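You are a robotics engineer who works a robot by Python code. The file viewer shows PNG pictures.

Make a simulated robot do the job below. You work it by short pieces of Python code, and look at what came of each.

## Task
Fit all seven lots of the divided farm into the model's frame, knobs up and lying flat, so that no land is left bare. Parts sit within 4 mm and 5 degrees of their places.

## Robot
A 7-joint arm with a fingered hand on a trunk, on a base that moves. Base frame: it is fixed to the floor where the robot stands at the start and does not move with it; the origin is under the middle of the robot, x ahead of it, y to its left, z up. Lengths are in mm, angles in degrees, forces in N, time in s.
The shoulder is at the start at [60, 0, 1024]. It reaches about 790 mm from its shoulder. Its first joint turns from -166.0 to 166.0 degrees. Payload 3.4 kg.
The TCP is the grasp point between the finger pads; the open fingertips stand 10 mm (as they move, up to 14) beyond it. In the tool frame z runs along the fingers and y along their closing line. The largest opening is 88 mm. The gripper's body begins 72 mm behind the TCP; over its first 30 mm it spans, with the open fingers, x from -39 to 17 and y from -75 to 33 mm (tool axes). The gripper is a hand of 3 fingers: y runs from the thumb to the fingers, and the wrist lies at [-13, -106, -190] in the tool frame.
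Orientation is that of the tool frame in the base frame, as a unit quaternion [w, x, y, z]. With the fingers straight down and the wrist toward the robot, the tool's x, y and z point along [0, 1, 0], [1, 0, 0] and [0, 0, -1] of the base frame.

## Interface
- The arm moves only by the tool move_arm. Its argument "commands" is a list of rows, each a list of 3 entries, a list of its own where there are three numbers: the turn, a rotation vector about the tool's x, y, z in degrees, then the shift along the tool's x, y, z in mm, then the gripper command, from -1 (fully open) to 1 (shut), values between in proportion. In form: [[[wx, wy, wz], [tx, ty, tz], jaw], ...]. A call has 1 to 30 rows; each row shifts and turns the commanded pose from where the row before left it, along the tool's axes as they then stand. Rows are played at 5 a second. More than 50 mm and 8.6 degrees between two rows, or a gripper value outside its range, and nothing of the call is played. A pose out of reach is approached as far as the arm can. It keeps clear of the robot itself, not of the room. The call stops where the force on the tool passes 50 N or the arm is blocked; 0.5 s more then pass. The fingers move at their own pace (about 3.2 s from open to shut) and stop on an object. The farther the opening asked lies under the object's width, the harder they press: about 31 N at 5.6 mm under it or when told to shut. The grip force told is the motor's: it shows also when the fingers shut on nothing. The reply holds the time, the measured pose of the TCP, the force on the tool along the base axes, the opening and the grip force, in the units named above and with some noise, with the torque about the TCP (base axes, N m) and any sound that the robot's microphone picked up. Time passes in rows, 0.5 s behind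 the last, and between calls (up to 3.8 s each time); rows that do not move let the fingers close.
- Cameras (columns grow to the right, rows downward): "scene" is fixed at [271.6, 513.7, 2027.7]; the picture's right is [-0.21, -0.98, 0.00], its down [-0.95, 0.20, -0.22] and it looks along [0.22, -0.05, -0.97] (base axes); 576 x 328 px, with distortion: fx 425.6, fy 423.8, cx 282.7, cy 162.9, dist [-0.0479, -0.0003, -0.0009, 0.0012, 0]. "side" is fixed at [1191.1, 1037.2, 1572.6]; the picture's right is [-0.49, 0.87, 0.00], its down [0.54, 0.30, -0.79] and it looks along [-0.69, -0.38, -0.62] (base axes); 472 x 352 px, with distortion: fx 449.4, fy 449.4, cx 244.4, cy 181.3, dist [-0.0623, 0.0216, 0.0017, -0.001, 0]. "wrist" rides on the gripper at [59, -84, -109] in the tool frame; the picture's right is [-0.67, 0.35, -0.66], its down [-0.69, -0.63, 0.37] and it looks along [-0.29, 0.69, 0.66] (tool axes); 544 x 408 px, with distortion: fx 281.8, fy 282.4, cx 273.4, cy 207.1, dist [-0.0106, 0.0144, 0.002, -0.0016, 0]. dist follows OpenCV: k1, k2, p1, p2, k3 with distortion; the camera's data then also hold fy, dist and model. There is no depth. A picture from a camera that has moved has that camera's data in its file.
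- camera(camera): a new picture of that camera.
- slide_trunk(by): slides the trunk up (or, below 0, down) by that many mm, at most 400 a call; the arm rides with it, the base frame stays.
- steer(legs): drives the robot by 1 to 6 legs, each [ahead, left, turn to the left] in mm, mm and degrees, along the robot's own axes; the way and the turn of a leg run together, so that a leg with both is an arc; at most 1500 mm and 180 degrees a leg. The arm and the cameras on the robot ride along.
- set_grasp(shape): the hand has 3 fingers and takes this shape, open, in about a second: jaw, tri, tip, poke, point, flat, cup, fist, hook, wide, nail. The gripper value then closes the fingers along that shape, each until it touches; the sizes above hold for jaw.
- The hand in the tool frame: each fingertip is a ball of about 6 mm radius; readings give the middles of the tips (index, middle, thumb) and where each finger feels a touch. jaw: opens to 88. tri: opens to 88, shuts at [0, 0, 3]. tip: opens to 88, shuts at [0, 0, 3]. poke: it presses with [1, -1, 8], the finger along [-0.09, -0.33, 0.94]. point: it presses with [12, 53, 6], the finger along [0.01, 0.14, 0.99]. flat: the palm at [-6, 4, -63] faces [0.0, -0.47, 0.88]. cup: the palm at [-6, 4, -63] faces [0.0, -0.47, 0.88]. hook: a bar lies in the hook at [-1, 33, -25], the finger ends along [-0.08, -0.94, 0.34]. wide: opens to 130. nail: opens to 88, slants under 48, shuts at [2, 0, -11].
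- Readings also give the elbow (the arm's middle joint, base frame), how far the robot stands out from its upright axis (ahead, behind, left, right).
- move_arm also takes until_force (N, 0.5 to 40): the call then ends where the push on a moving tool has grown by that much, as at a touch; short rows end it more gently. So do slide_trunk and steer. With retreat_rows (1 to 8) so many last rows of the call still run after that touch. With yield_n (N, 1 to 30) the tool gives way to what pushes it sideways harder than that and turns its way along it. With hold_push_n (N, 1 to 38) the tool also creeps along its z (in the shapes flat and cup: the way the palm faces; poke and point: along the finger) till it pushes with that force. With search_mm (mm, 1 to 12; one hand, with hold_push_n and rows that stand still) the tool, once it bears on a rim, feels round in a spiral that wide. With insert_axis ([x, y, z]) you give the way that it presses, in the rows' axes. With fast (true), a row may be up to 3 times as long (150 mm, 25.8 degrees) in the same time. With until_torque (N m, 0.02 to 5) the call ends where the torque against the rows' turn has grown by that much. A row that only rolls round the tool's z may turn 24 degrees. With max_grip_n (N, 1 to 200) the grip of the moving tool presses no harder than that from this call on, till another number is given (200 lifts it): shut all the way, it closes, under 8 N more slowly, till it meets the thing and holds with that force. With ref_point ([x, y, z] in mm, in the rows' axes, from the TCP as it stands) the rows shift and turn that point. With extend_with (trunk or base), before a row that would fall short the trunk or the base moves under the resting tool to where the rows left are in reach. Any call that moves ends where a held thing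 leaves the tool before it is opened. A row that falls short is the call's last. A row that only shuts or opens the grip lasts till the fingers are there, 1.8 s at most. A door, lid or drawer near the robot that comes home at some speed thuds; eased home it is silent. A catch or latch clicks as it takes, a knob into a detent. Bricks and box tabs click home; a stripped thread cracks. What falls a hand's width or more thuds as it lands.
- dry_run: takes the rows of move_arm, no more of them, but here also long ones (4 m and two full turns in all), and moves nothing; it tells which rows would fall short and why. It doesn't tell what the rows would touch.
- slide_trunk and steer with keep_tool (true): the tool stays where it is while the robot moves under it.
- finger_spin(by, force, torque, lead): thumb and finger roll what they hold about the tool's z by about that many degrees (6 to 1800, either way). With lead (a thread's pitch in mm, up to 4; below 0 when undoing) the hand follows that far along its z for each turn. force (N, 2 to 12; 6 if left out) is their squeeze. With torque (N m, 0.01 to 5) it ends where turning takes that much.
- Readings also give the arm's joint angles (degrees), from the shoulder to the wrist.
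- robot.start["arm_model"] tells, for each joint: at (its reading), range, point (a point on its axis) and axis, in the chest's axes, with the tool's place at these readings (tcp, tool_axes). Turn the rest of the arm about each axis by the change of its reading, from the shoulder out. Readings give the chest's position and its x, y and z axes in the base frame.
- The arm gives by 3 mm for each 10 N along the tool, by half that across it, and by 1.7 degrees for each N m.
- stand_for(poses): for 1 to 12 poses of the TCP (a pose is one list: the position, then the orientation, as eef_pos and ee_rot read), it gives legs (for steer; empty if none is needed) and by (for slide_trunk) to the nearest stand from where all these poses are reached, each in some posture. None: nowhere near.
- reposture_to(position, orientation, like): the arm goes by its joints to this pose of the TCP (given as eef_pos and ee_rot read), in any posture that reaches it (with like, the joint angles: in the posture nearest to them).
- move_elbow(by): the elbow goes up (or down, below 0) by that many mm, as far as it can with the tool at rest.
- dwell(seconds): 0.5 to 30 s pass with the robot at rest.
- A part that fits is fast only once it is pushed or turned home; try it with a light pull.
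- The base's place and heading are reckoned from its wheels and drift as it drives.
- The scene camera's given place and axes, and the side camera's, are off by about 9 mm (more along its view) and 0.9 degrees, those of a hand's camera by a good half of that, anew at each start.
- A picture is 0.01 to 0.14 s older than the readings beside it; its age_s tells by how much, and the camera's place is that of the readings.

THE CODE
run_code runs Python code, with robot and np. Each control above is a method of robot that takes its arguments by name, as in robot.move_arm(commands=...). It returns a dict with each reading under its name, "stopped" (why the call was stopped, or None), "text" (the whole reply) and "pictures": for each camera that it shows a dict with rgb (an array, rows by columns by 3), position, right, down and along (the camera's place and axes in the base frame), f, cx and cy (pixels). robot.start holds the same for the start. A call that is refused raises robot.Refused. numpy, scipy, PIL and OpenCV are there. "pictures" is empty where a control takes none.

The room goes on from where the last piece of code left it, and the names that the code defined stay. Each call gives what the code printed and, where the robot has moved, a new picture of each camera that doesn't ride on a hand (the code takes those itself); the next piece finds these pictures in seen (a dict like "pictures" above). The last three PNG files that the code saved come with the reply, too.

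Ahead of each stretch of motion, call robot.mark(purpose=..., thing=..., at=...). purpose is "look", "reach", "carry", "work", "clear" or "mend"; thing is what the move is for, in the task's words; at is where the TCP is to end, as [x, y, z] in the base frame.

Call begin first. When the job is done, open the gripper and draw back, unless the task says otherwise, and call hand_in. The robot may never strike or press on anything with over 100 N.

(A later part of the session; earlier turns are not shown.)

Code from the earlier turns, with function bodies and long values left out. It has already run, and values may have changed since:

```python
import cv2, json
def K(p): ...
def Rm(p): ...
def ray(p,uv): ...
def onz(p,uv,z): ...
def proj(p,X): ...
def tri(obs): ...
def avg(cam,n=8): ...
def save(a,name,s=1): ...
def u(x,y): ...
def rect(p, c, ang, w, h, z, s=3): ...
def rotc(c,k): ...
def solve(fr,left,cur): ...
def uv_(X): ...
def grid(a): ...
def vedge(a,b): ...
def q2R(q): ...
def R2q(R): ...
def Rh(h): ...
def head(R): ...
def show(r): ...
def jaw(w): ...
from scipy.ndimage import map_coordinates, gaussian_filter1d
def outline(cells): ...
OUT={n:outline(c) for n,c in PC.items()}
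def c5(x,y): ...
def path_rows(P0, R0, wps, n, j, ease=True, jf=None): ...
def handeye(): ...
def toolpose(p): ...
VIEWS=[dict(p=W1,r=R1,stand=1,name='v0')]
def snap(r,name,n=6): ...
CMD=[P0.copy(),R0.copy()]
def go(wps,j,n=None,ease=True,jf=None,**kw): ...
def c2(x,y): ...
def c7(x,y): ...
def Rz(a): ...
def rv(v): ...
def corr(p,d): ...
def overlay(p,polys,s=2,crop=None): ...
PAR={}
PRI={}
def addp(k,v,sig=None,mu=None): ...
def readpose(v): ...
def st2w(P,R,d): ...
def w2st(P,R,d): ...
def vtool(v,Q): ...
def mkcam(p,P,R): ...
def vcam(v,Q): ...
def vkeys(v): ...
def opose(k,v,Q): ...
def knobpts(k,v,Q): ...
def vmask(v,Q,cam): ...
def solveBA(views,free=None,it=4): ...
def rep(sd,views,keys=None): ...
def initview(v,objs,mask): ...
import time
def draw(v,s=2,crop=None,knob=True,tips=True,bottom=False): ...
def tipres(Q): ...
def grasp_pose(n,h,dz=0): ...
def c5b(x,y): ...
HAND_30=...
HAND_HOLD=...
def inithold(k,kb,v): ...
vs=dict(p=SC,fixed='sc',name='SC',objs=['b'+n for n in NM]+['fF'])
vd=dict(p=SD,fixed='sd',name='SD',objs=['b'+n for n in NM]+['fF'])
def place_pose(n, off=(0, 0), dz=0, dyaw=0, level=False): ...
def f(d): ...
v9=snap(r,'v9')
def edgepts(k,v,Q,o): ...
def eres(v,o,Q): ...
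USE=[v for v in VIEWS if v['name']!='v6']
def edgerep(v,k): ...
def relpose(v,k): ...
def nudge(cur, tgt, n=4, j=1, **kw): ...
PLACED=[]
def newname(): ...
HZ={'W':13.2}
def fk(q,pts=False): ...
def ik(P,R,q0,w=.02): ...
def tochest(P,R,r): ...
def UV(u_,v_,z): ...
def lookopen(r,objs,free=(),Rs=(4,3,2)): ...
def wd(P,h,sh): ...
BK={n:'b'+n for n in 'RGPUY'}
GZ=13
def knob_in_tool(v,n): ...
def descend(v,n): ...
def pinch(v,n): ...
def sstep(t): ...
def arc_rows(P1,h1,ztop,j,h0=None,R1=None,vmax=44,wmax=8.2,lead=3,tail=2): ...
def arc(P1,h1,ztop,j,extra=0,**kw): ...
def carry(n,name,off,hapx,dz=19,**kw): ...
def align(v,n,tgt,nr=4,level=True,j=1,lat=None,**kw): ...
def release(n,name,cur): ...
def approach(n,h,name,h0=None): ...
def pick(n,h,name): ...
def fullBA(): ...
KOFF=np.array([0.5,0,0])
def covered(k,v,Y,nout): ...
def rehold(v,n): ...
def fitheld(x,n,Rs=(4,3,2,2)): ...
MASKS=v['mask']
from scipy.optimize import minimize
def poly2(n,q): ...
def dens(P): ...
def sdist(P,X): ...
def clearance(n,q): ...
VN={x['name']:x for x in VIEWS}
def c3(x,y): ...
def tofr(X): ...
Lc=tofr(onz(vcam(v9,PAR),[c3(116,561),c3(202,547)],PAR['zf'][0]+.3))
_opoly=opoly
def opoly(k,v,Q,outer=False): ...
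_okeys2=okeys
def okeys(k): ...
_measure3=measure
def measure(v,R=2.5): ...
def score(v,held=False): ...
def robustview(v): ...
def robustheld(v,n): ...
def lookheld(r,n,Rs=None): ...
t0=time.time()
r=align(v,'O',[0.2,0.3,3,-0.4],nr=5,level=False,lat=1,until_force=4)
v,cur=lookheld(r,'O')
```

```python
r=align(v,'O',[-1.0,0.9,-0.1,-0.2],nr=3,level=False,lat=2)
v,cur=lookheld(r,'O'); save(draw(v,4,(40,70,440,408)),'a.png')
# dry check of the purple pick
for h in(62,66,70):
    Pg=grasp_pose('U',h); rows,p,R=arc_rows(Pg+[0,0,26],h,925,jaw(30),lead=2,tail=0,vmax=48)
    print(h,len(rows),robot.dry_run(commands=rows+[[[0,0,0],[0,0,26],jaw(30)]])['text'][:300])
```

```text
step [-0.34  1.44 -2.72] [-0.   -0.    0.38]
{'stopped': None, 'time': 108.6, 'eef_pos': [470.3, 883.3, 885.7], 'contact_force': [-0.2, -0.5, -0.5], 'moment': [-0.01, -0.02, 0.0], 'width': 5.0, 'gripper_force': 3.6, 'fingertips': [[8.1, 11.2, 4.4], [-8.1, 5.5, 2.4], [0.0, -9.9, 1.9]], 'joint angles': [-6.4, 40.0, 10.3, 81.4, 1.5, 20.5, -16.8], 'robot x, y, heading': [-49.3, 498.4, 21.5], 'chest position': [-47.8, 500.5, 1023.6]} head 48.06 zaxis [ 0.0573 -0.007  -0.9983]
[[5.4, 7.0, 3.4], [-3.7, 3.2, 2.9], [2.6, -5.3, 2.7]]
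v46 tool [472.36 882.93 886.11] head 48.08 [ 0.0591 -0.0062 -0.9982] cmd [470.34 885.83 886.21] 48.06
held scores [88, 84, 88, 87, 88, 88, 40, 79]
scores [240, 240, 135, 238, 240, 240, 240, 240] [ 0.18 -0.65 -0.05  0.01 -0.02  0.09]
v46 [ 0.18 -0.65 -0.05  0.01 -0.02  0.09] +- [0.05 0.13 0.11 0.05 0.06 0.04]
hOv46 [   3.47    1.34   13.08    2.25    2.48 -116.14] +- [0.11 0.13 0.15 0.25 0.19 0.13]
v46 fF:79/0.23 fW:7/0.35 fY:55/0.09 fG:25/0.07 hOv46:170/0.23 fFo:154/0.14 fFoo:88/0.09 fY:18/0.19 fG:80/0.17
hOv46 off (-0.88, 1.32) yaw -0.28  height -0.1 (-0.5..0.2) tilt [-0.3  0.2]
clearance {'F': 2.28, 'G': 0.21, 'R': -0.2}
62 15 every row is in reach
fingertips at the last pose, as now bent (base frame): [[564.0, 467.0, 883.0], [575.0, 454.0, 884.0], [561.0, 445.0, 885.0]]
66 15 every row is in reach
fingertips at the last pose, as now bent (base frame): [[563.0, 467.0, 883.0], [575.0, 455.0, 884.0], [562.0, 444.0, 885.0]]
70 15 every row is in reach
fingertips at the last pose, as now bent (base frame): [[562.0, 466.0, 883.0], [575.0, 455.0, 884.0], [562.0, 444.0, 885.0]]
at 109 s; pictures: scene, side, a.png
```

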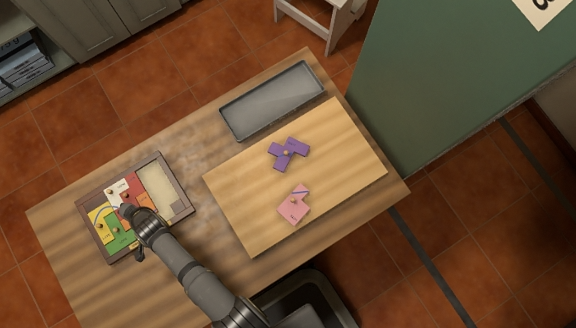

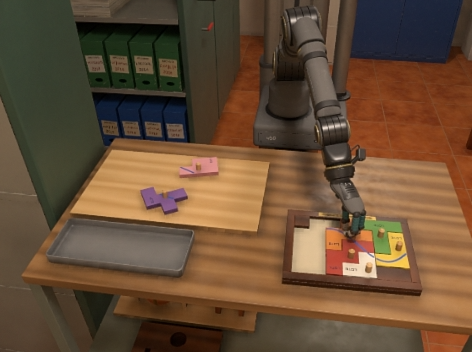

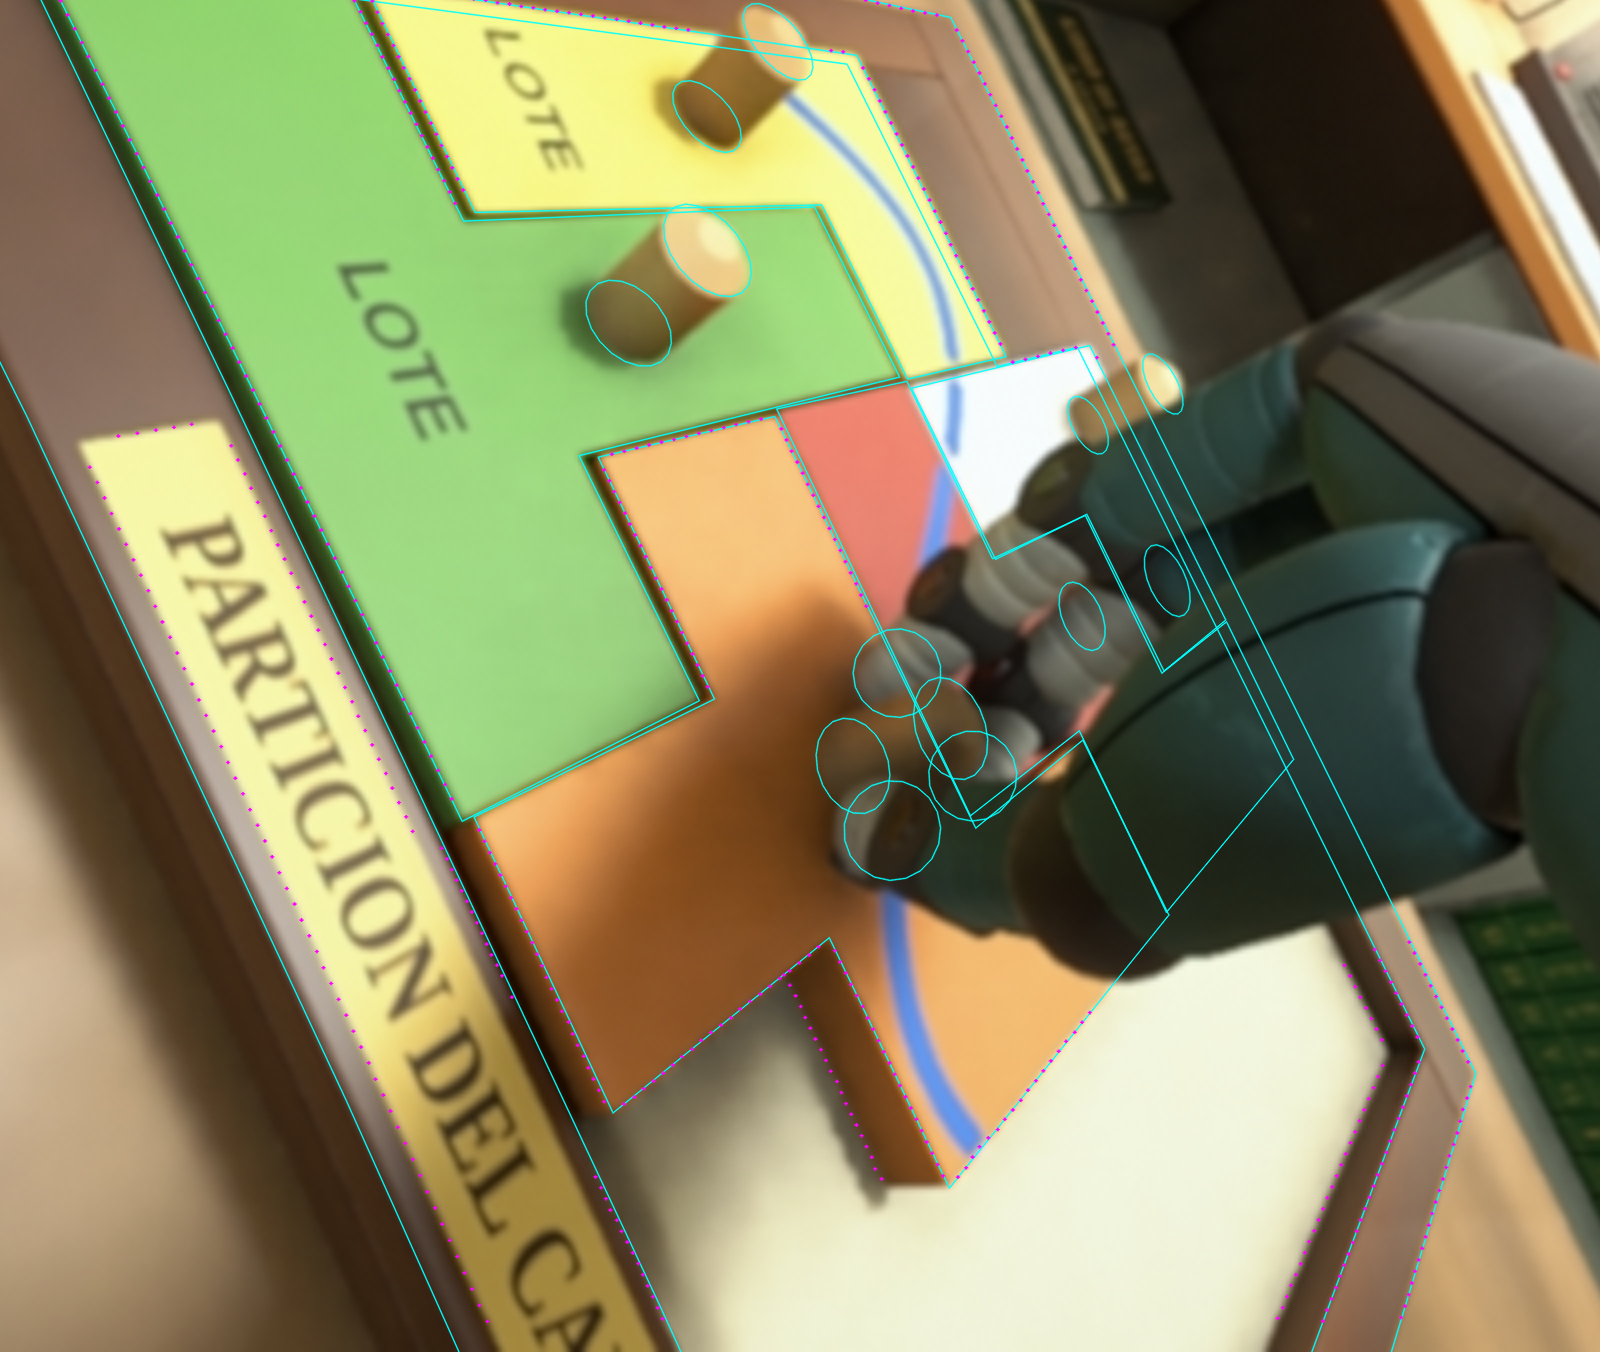

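```python
def lookopen(r,objs,free=(),Rs=(4,3,2)):
    v=snap(r,newname()); initview(v,objs,HAND_30); PRI[v['name']]=(np.zeros(6),np.array([.8]*3+[.1]*3))
    robustview(v)
    for R_ in (2.5,2):
        measure(v,R_); sd=solveBA([v],free=[v['name']]+list(free))
    rep(sd,[v]); USE.append(v); return v
def pinch(v,n):
    d=knob_in_tool(v,n)-KOFF-[0,0,GZ]; d=d if (np.abs(d)>[1.0,1.5,2.0]).any() else d*0
    if d.any():
        r=robot.move_arm(commands=[[[0,0,0],list(map(float,d)),jaw(30)]]); CMD[0]=CMD[0]+CMD[1]@d
        v=lookopen(r,list(BK.values()),[BK[n]]); print('knob in tool',knob_in_tool(v,n).round(2))
    r=robot.move_arm(commands=[[[0,0,0],[0,0,0],1]],max_grip_n=5); show(r); print(r.get('touch'))
    inithold('h'+n,BK[n],v); HZ[n]=PAR['h'+n][2]
    x=snap(r,newname()); initview(x,[k for m,k in BK.items() if m!=n],HAND_HOLD); x['mask']=MASKS; robustheld(x,n); fitheld(x,n,(2,2)); return r,x
KOFF=np.array([0.3,0,0])
v=release('O','orange lot',cur); save(draw(v,3),'a.png'); fullBA()
r,v=pick('U',70,'purple lot')
```

```text
{'stopped': None, 'time': 110.0, 'eef_pos': [470.4, 883.2, 885.8], 'contact_force': [0.9, -0.3, 0.3], 'moment': [-0.03, -0.03, 0.0], 'width': 28.3, 'gripper_force': 0.1, 'fingertips': [[8.7, 21.5, 4.3], [-8.4, 19.9, 3.7], [-0.3, -21.8, 3.5]], 'joint angles': [-6.4, 40.0, 10.3, 81.4, 1.5, 20.5, -16.8], 'robot x, y, heading': [-49.3, 498.4, 21.5], 'chest position': [-47.8, 500.5, 1023.6]} head 48.06 zaxis [ 0.0573 -0.007  -0.9983]
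v47 tool [472.34 882.91 886.22] head 48.06 [ 0.0592 -0.006  -0.9982] cmd [470.34 885.83 886.21] 48.06
scores [321, 321, 219, 287, 321, 321, 321, 321] [ 0.25 -0.68 -0.07  0.03 -0.01  0.1 ]
fO [-0.98  1.21 -0.2 ] +- [0.17 0.09 0.13]
v47 [ 0.25 -0.64 -0.11  0.04 -0.02  0.09] +- [0.05 0.12 0.1  0.04 0.05 0.04]
v47 fF:71/0.21 fW:7/0.39 fY:56/0.13 fG:25/0.07 fO:45/0.17 fFo:154/0.11 fFoo:116/0.07 fY:18/0.15 fG:99/0.17 fR:6/0.35 fO:43/0.11
he [ 1.03  0.58  2.16 -0.01  0.12  0.57] +- [0.16 0.15 0.14 0.04 0.03 0.04]
gap [0.53] +- [0.02]
zb [874.58] +- [0.29]
st3 [-1.66  2.52  0.48 -0.02  0.03  0.05] +- [0.53 0.42 0.32 0.03 0.04 0.06]
fF [498.44 900.01 -67.75] +- [0.72 0.48 0.09]
zf [869.73] +- [0.36]
zp [873.02] +- [0.36]
fgap [0.58] +- [0.1]
fW [ 0.01  0.32 -0.05] +- [0.12 0.15 0.1 ]
fY [-0.7   0.51 -0.06] +- [0.12 0.14 0.05]
fG [-0.84 -0.39  0.64] +- [0.12 0.14 0.05]
fR [-1.16  0.46 -0.72] +- [0.18 0.2  0.13]
fO [-1.    1.19 -0.19] +- [0.2  0.16 0.13]
v46 fF:79/0.17 fW:7/0.20 fY:55/0.09 fG:25/0.06 hOv46:170/0.22 fFo:154/0.12 fFoo:88/0.08 fY:18/0.10 fG:80/0.07
v47 fF:71/0.16 fW:7/0.21 fY:56/0.10 fG:25/0.07 fO:45/0.17 fFo:154/0.10 fFoo:116/0.06 fY:18/0.05 fG:99/0.06 fR:6/0.41 fO:43/0.12
15 rows
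{'stopped': None, 'time': 113.5, 'eef_pos': [565.6, 452.7, 912.4], 'contact_force': [0.4, -0.3, 0.9], 'moment': [0.01, -0.01, 0.03], 'width': 28.6, 'gripper_force': 0.1, 'fingertips': [[8.7, 21.5, 4.3], [-8.5, 21.5, 3.3], [-0.3, -21.8, 3.5]], 'joint angles': [47.5, 65.2, 25.8, 34.1, 13.7, 80.0, -87.4], 'robot x, y, heading': [-49.3, 498.4, 21.5], 'chest position': [-47.8, 501.9, 1023.8]} head 70.08 zaxis [-0.0003 -0.002  -1.    ]
None
v48 tool [565.61 452.57 913.36] head 70.10 [ 0.0007 -0.0024 -1.    ] cmd [564.67 455.97 913.06] 70.00
scores [119, 119, 119, 97, 119, 118, 119, 119] [ 0.81 -0.23 -0.75  0.03 -0.02 -0.09]
bU [563.09 458.9  -37.4 ] +- [0.15 0.19 0.13]
v48 [ 0.83 -0.06 -0.56  0.01 -0.03  0.01] +- [0.09 0.2  0.19 0.1  0.1  0.09]
v48 bP:48/0.10 bU:140/0.23
step [ 2.76  2.85 24.76]
{'stopped': None, 'time': 114.7, 'eef_pos': [564.6, 457.5, 888.9], 'contact_force': [0.5, 0.1, -0.1], 'moment': [-0.02, 0.03, 0.02], 'width': 28.6, 'gripper_force': 0.0, 'fingertips': [[8.7, 21.5, 4.3], [-8.5, 21.5, 3.3], [-0.3, -21.8, 3.5]], 'joint angles': [48.5, 64.5, 26.0, 40.2, 13.9, 75.2, -89.2], 'robot x, y, heading': [-49.3, 498.4, 21.5], 'chest position': [-47.8, 501.9, 1023.8]} head 69.96 zaxis [-0.0003 -0.002  -1.    ]
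v49 tool [565.43 457.57 888.08] head 70.08 [ 0.0017 -0.004  -1.    ] cmd [563.05 459.59 888.3 ] 70.00
scores [113, 113, 95, 113, 70, 113, 113, 114] [-0.12 -0.57 -0.66  0.   -0.04  0.02]
bU [563.08 458.94 -37.38] +- [0.13 0.18 0.14]
v49 [-0.12 -0.53 -0.67  0.01 -0.04  0.03] +- [0.06 0.18 0.16 0.09 0.09 0.08]
v49 bP:58/0.11 bU:134/0.29
knob in tool [-0.24 -0.54 14.17]
{'stopped': None, 'time': 117.1, 'eef_pos': [564.0, 458.4, 889.1], 'contact_force': [0.3, -1.2, 0.4], 'moment': [-0.04, 0.0, 0.0], 'width': 5.9, 'gripper_force': 4.8, 'fingertips': [[7.9, 5.8, 3.1], [-6.6, 8.1, 3.2], [0.2, -10.6, 1.8]], 'joint angles': [48.6, 64.0, 26.1, 41.1, 14.0, 74.8, -89.3], 'robot x, y, heading': [-49.3, 498.4, 21.5], 'chest position': [-47.8, 501.9, 1023.8]} head 69.96 zaxis [-0.0007 -0.0039 -1.    ]
[[3.4, 4.3, 2.6], [-5.1, 4.9, 2.8], [-1.4, -5.6, 1.5]]
v50 tool [563.78 458.95 889.69] head 70.00 [ 0.0013 -0.003  -1.    ] cmd [563.05 459.59 888.3 ] 70.00
held scores [83, 39, 83, 84, 83, 83, 57, 83]
v50 [ 0.3  -0.53 -0.15 -0.   -0.01  0.04] +- [0.09 0.23 0.49 0.1  0.1  0.09]
hUv50 [ -1.4    0.23  13.88   0.33   0.45 161.08] +- [0.1  0.13 0.14 0.34 0.24 0.17]
v50 bP:16/0.08 hUv50:151/0.15
at 117 s; pictures: scene, side, a.png, b.png, c.png
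```

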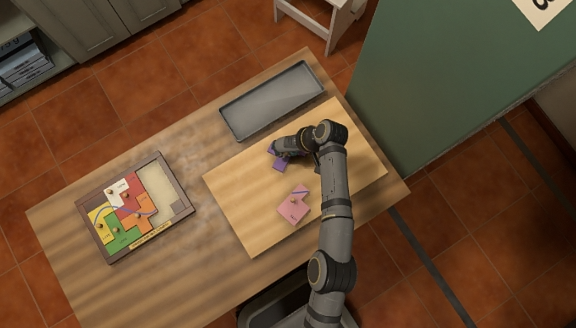

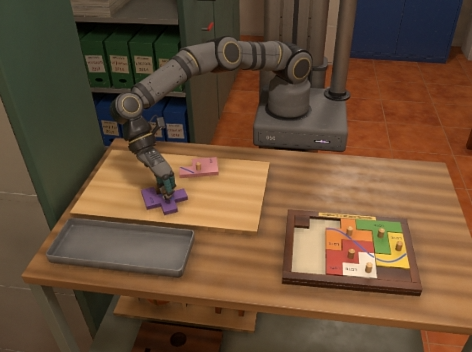

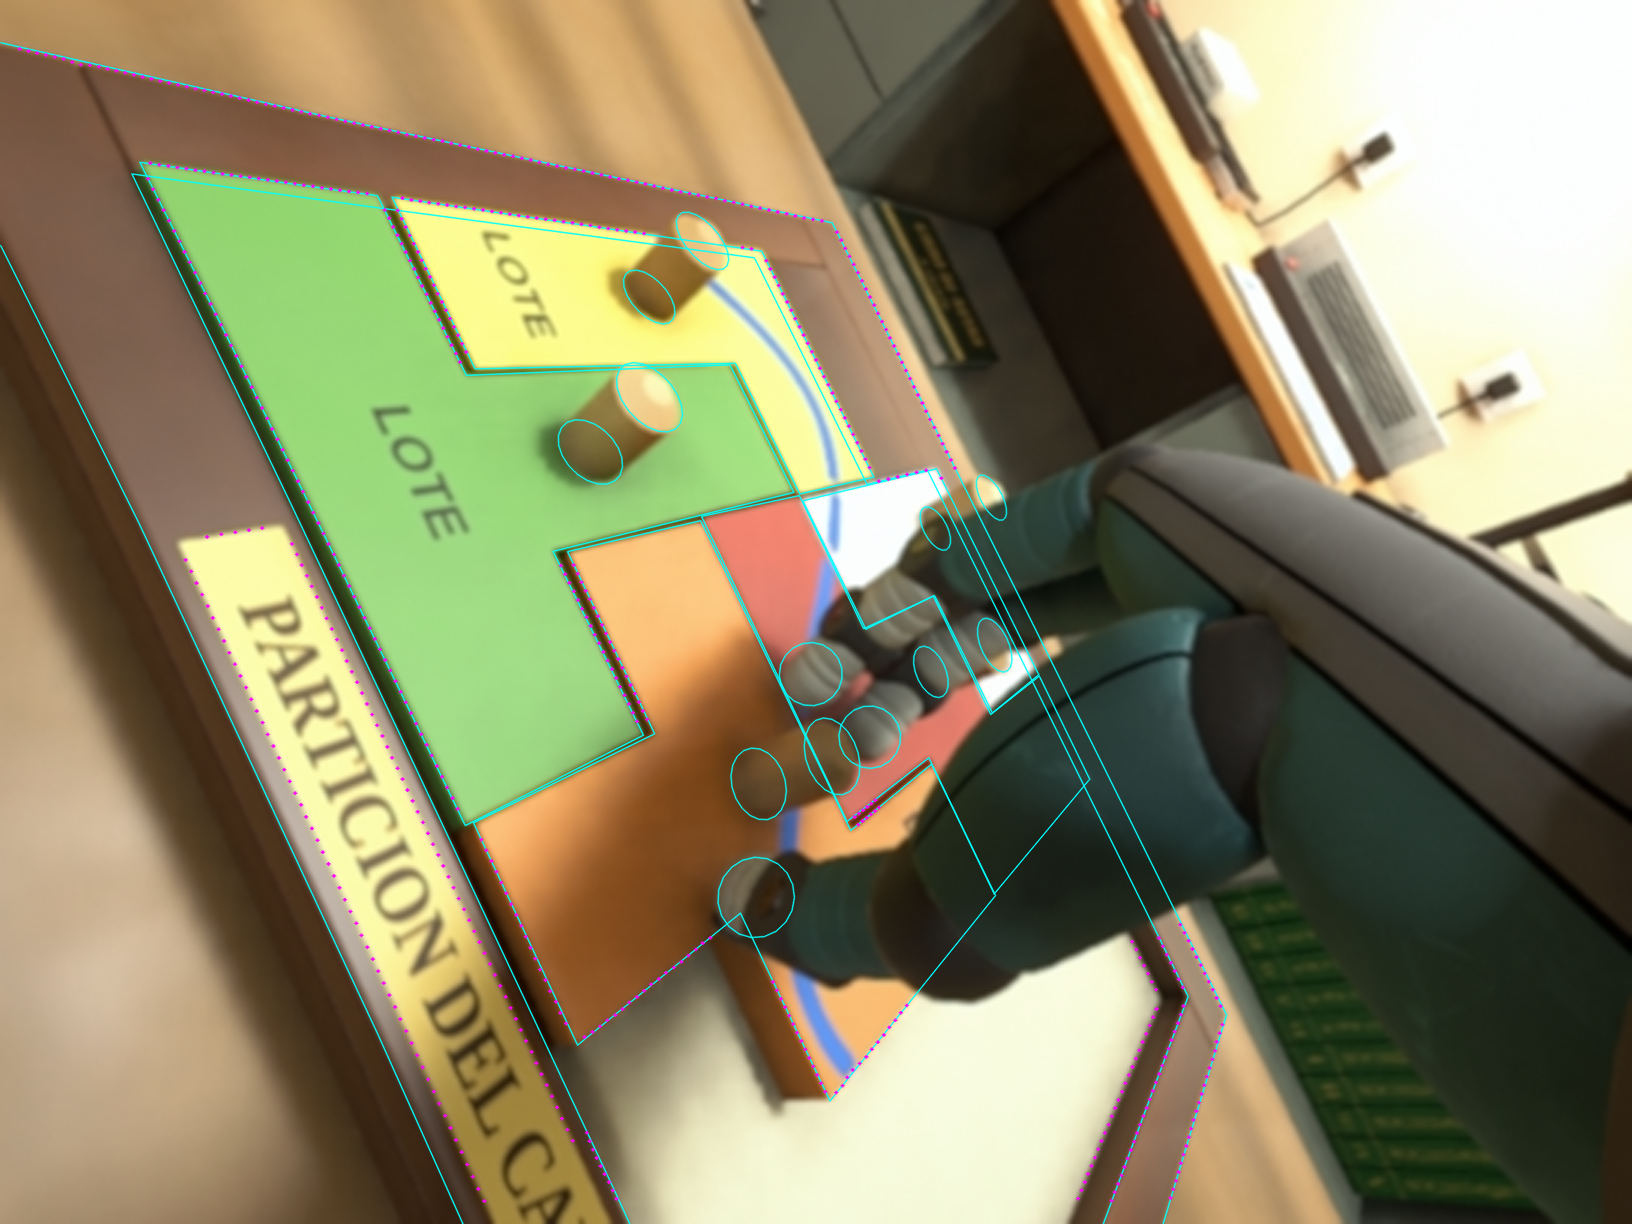

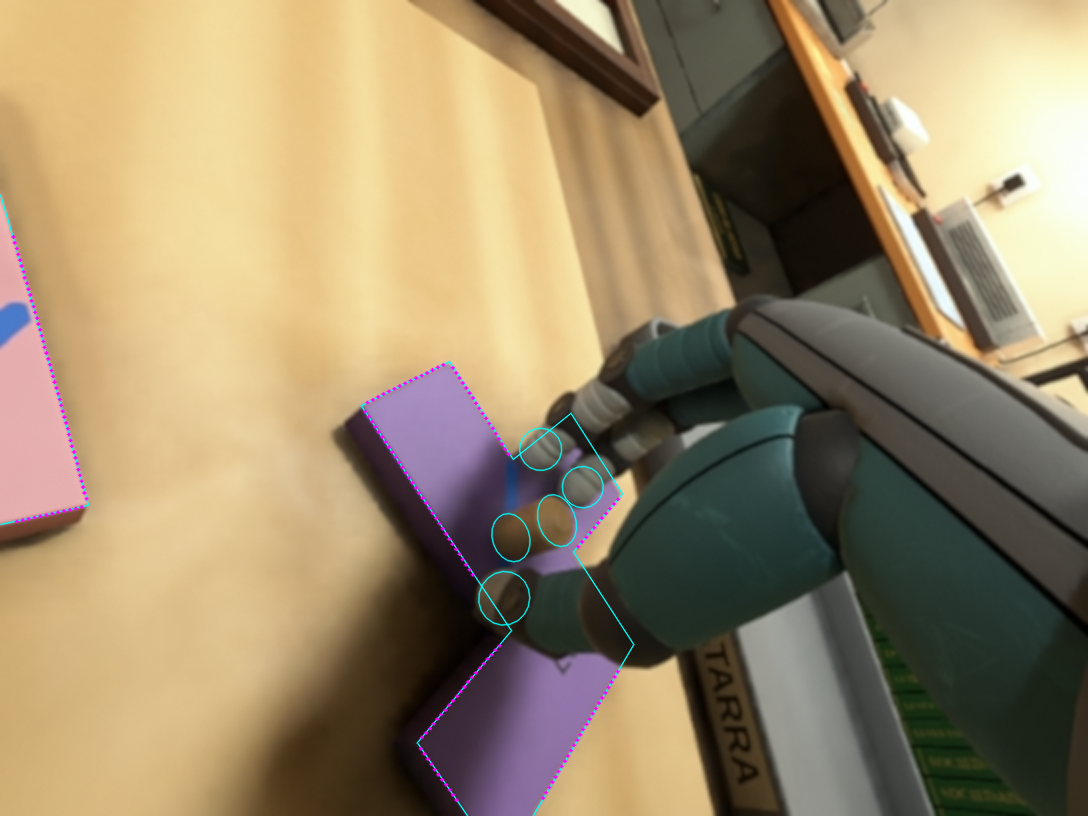

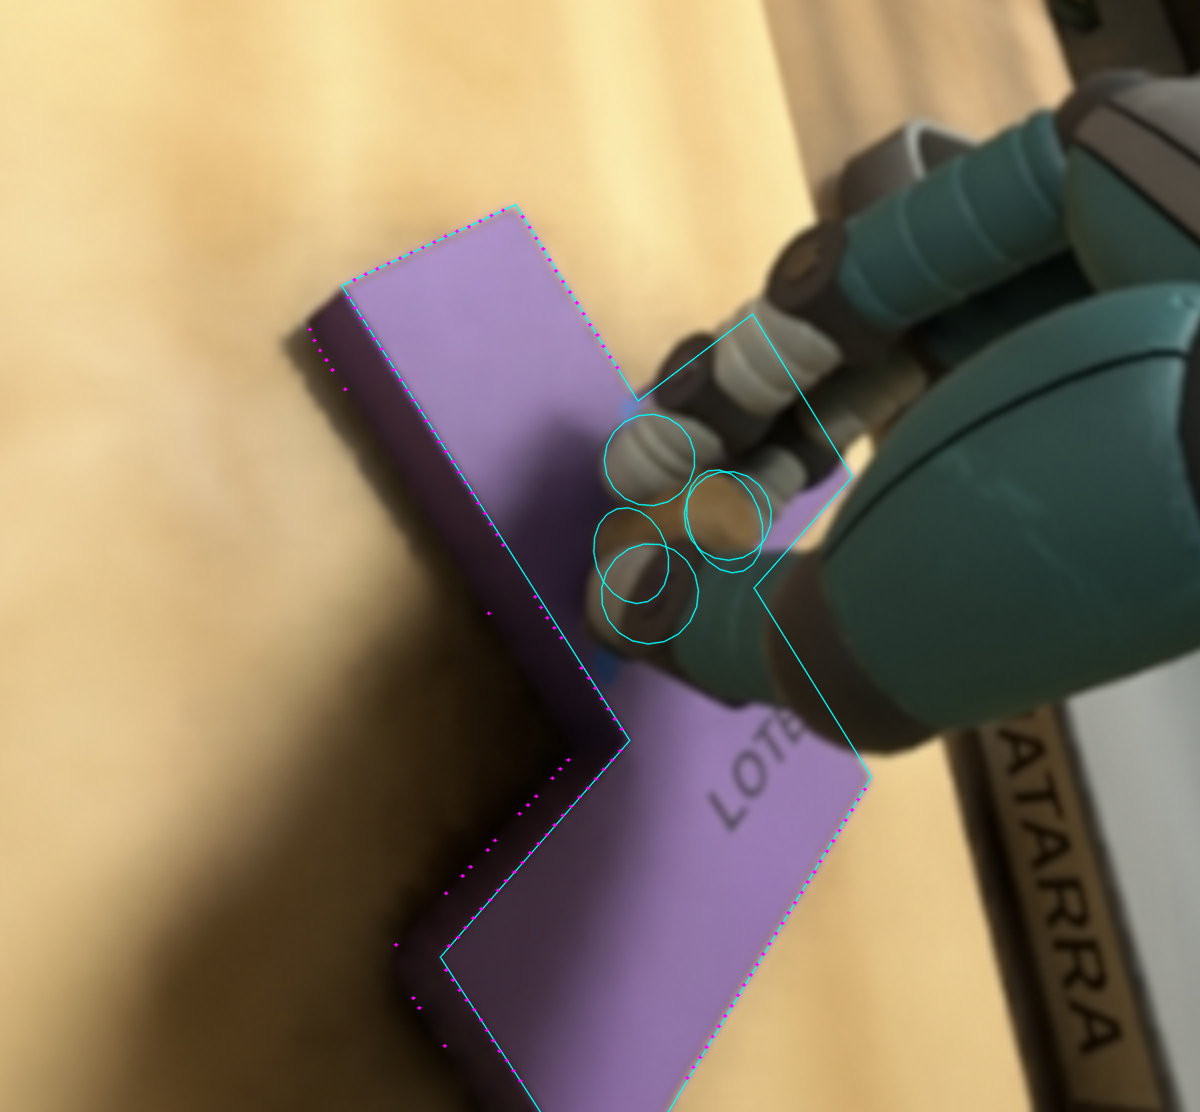

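```python
def bestentry(n):
    def f(q):
        A=poly2(n,q); V,N=OUT['F']; Fp=V*PAR['cell'][0]-N*.5; L=[sdist(Fp,A),-sdist(A,Fp)]
        for m in PLACED: B=poly2(m,PAR['f'+m]); L+=[-sdist(B,A),-sdist(A,B)]
        return np.log(np.exp(-np.concatenate(L)*6).sum())
    o=minimize(f,[-.3,.3,0],method='Nelder-Mead',options=dict(initial_simplex=np.array([-.3,.3,0])+np.vstack([np.zeros(3),.3*np.eye(3)]))); print('entry',o.x.round(2),clearance(n,o.x)); return o.x
eU=bestentry('U')
r=carry('U','purple lot',(eU[0]-1.5,eU[1]+.5),-50,vmax=40)
v,cur=lookheld(r,'U'); edgerep(v,'hU'+v['name']); save(draw(v,3),'a.png')
```

```text
entry [-0.47  0.55 -0.06] {'F': 1.56, 'R': 2.05, 'O': 1.49}
23 rows
{'stopped': None, 'time': 122.8, 'eef_pos': [495.3, 823.5, 904.4], 'contact_force': [0.0, 0.1, -0.8], 'moment': [0.02, -0.03, 0.03], 'width': 6.9, 'gripper_force': 4.5, 'fingertips': [[7.9, 5.8, 3.1], [-6.6, 8.1, 3.2], [1.0, -10.7, 1.5]], 'joint angles': [-34.0, 61.3, -32.4, 45.5, -9.2, 75.5, 89.7], 'robot x, y, heading': [-49.3, 498.4, 21.5], 'chest position': [-48.8, 501.7, 1023.7]} head -48.53 zaxis [ 0.0056  0.0021 -1.    ]
[[4.3, 4.0, 2.5], [-5.1, 4.4, 3.6], [-0.4, -7.3, 1.5]]
v51 tool [495.02 824.01 903.09] head -48.49 [ 0.0043  0.0014 -1.    ] cmd [495.58 824.94 905.47] -48.87
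held scores [91, 91, 62, 91, 91, 91, 16, 91]
scores [171, 171, 171, 171, 171, 171, 171, 171] [-0.31 -0.66 -0.89  0.06 -0.06  0.09]
v51 [-0.32 -0.66 -0.88  0.06 -0.05  0.09] +- [0.1  0.09 0.12 0.07 0.07 0.05]
hUv51 [ -1.19  -0.24  13.99   1.33   0.85 159.  ] +- [0.1  0.11 0.15 0.29 0.2  0.16]
v51 fF:116/0.13 fW:4/1.48 fR:65/0.19 fO:73/0.15 hUv51:203/0.21 fFo:140/0.23 fFoo:9/1.07 fR:19/0.90 fO:19/0.41
hUv51 off (-0.96, -0.08) yaw -1.63  height 16.9 (15.4..18.1) tilt [ 1.5 -0.7]
clearance {'F': -0.4, 'R': 2.96, 'O': -0.15}
v51 hUv51  e0:41/0.04 e0L:43/0.36 e1:21/-0.04 e1L:22/0.20 e2:12/-0.07 e2L:6/0.17 e3:27/0.17 e4:2/-0.13 e8:15/0.11 e9:14/0.04
at 123 s; pictures: scene, side, a.png
```

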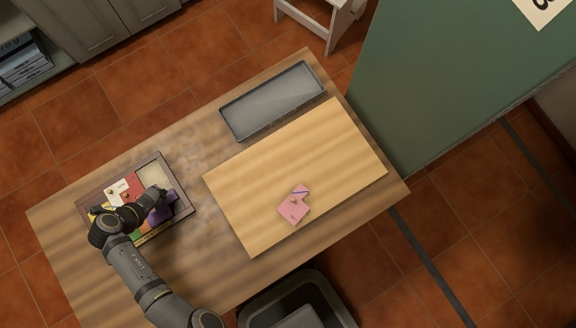

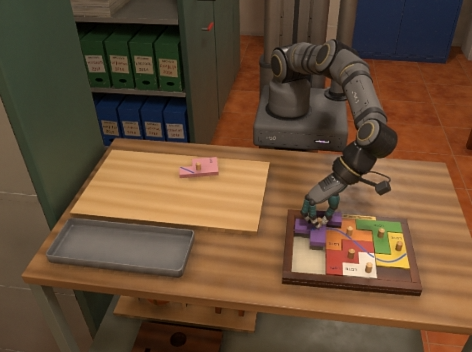

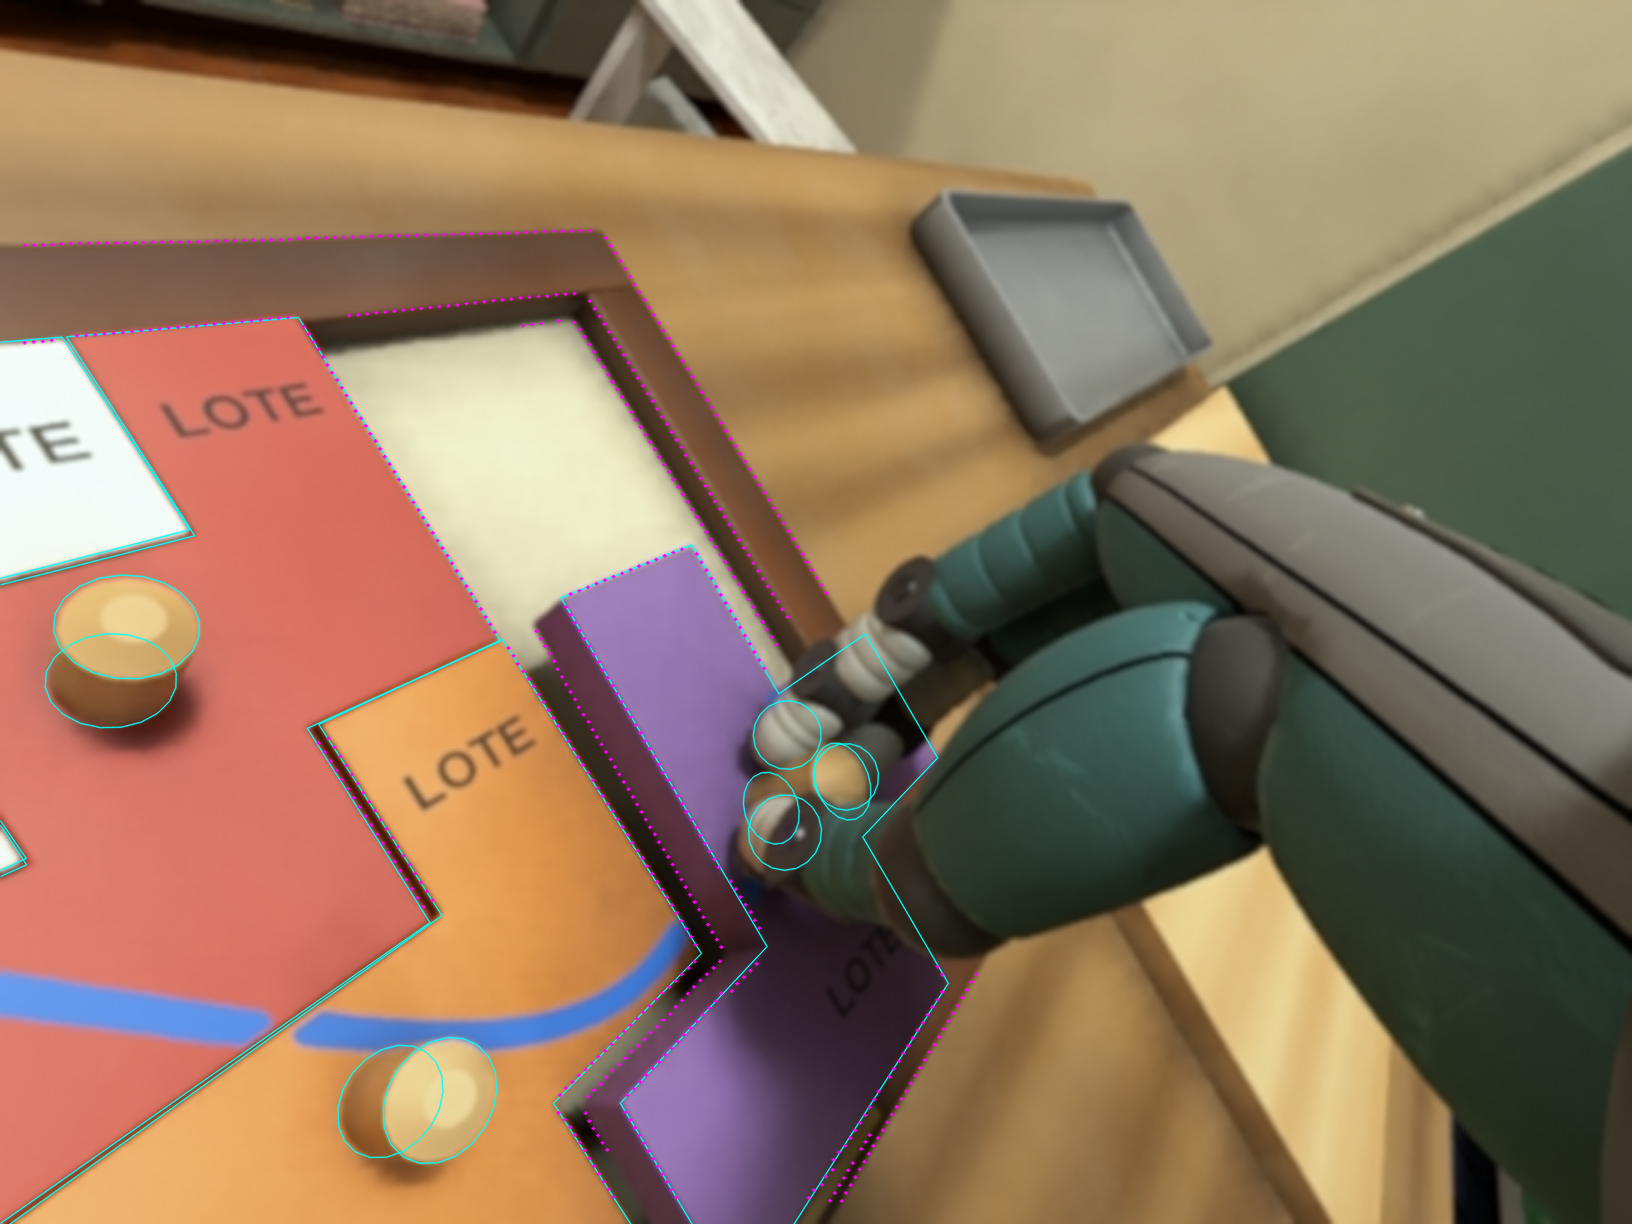

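```python
fullBA(); eU=bestentry('U')
r=align(v,'U',[eU[0],eU[1],13,eU[2]],nr=2,lat=2)
v,cur=lookheld(r,'U'); save(draw(v,3),'a.png')
if min(clearance('U',cur[[0,1,3]]).values())>0 and cur[2]>11.8:
    r=align(v,'U',[eU[0],eU[1],3,eU[2]],nr=5,level=False,lat=1,until_force=4)
    v,cur=lookheld(r,'U'); save(draw(v,3),'b.png')
```

```text
he [ 1.04  0.58  2.23 -0.02  0.13  0.57] +- [0.15 0.15 0.13 0.04 0.03 0.03]
gap [0.54] +- [0.02]
zb [874.55] +- [0.28]
st3 [-1.53  2.44  0.39 -0.01  0.02  0.04] +- [0.5  0.39 0.31 0.03 0.03 0.06]
fF [498.55 899.89 -67.76] +- [0.69 0.46 0.08]
zf [869.7] +- [0.35]
zp [872.95] +- [0.36]
fgap [0.58] +- [0.09]
fW [ 0.01  0.33 -0.07] +- [0.12 0.14 0.1 ]
fY [-0.7   0.54 -0.06] +- [0.11 0.13 0.05]
fG [-0.83 -0.34  0.64] +- [0.11 0.12 0.05]
fR [-1.17  0.57 -0.61] +- [0.14 0.14 0.09]
fO [-1.09  1.31 -0.26] +- [0.15 0.14 0.09]
v49 bP:58/0.09 bU:134/0.28
v51 fF:116/0.14 fW:4/1.04 fR:65/0.10 fO:73/0.11 hUv51:203/0.21 fFo:140/0.12 fFoo:9/0.56 fR:19/0.44 fO:19/0.27
entry [-0.5   0.59 -0.08] {'F': 1.59, 'R': 2.07, 'O': 1.52}
step [ 0.76  0.31 -4.08] [-1.64  0.02  1.59]
{'stopped': None, 'time': 123.6, 'eef_pos': [495.6, 822.6, 900.1], 'contact_force': [0.6, 0.3, -0.1], 'moment': [0.0, 0.0, 0.0], 'width': 6.9, 'gripper_force': 4.6, 'fingertips': [[7.9, 5.8, 3.1], [-6.6, 8.1, 3.2], [1.0, -10.7, 1.5]], 'joint angles': [-34.0, 62.3, -32.5, 44.7, -10.0, 75.7, 88.4], 'robot x, y, heading': [-49.3, 498.4, 21.5], 'chest position': [-48.7, 501.7, 1023.7]} head -46.92 zaxis [ 0.0002 -0.0279 -0.9996]
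[[4.1, 4.1, 3.5], [-4.8, 4.7, 2.8], [0.1, -6.8, 2.0]]
v52 tool [495.68 825.1  898.99] head -47.03 [-0.0002 -0.0244 -0.9997] cmd [496.33 825.25 901.38] -47.27
held scores [94, 94, 94, 94, 94, 94, 22, 94]
scores [191, 191, 190, 191, 191, 191, 191, 191] [-0.34  0.25  0.13  0.05 -0.05  0.01]
v52 [-0.34  0.25  0.13  0.05 -0.05  0.01] +- [0.09 0.08 0.1  0.07 0.07 0.05]
hUv52 [ -1.18  -0.25  14.     1.42   0.81 158.9 ] +- [0.1  0.1  0.14 0.28 0.2  0.15]
v52 fF:115/0.19 fW:6/0.88 fR:65/0.10 fO:75/0.09 hUv52:207/0.19 fFo:144/0.10 fFoo:10/0.59 fR:19/0.49 fO:19/0.24
hUv52 off (-0.35, -0.10) yaw -0.29  height 13.7 (13.4..14.1) tilt [0.2 0.3]
clearance {'F': 0.77, 'R': 2.59, 'O': 1.8}
step [  0.59   0.4  -10.66] [-0.  -0.   0.2]
{'stopped': None, 'time': 124.9, 'eef_pos': [495.6, 821.5, 891.1], 'contact_force': [0.4, 0.3, 0.1], 'moment': [0.0, 0.01, -0.01], 'width': 6.9, 'gripper_force': 5.4, 'fingertips': [[7.9, 5.8, 3.1], [-6.6, 8.1, 3.2], [1.0, -10.7, 1.5]], 'joint angles': [-34.0, 63.1, -32.3, 45.0, -9.9, 74.8, 88.9], 'robot x, y, heading': [-49.3, 498.4, 21.5], 'chest position': [-48.7, 501.7, 1023.7]} head -46.92 zaxis [ 0.0002 -0.0279 -0.9996]
[[3.8, 3.9, 2.6], [-5.1, 5.4, 2.9], [-0.4, -7.3, 1.6]]
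v53 tool [495.78 823.91 890.24] head -46.91 [-0.002  -0.026  -0.9997] cmd [496.92 825.66 890.72] -47.07
held scores [75, 47, 75, 75, 75, 75, 32, 75]
scores [153, 153, 153, 153, 152, 153, 153, 153] [ 0.49  1.71 -0.42  0.02 -0.05 -0.09]
v53 [ 0.49  1.71 -0.42  0.02 -0.05 -0.09] +- [0.14 0.09 0.1  0.08 0.07 0.07]
hUv53 [ -1.18  -0.21  13.98   1.28   0.76 158.95] +- [0.11 0.12 0.16 0.32 0.25 0.18]
v53 fF:111/0.25 fW:7/0.68 fR:68/0.14 hUv53:145/0.12 fFo:145/0.09 fFoo:13/0.27 fR:19/0.30 fO:19/0.08
hUv53 off (-0.30, 0.79) yaw -0.28  height 4.1 (3.8..4.4) tilt [0.  0.3]
clearance {'F': 1.34, 'R': 2.4, 'O': 1.27}
at 125 s; pictures: scene, side, a.png, b.png
```

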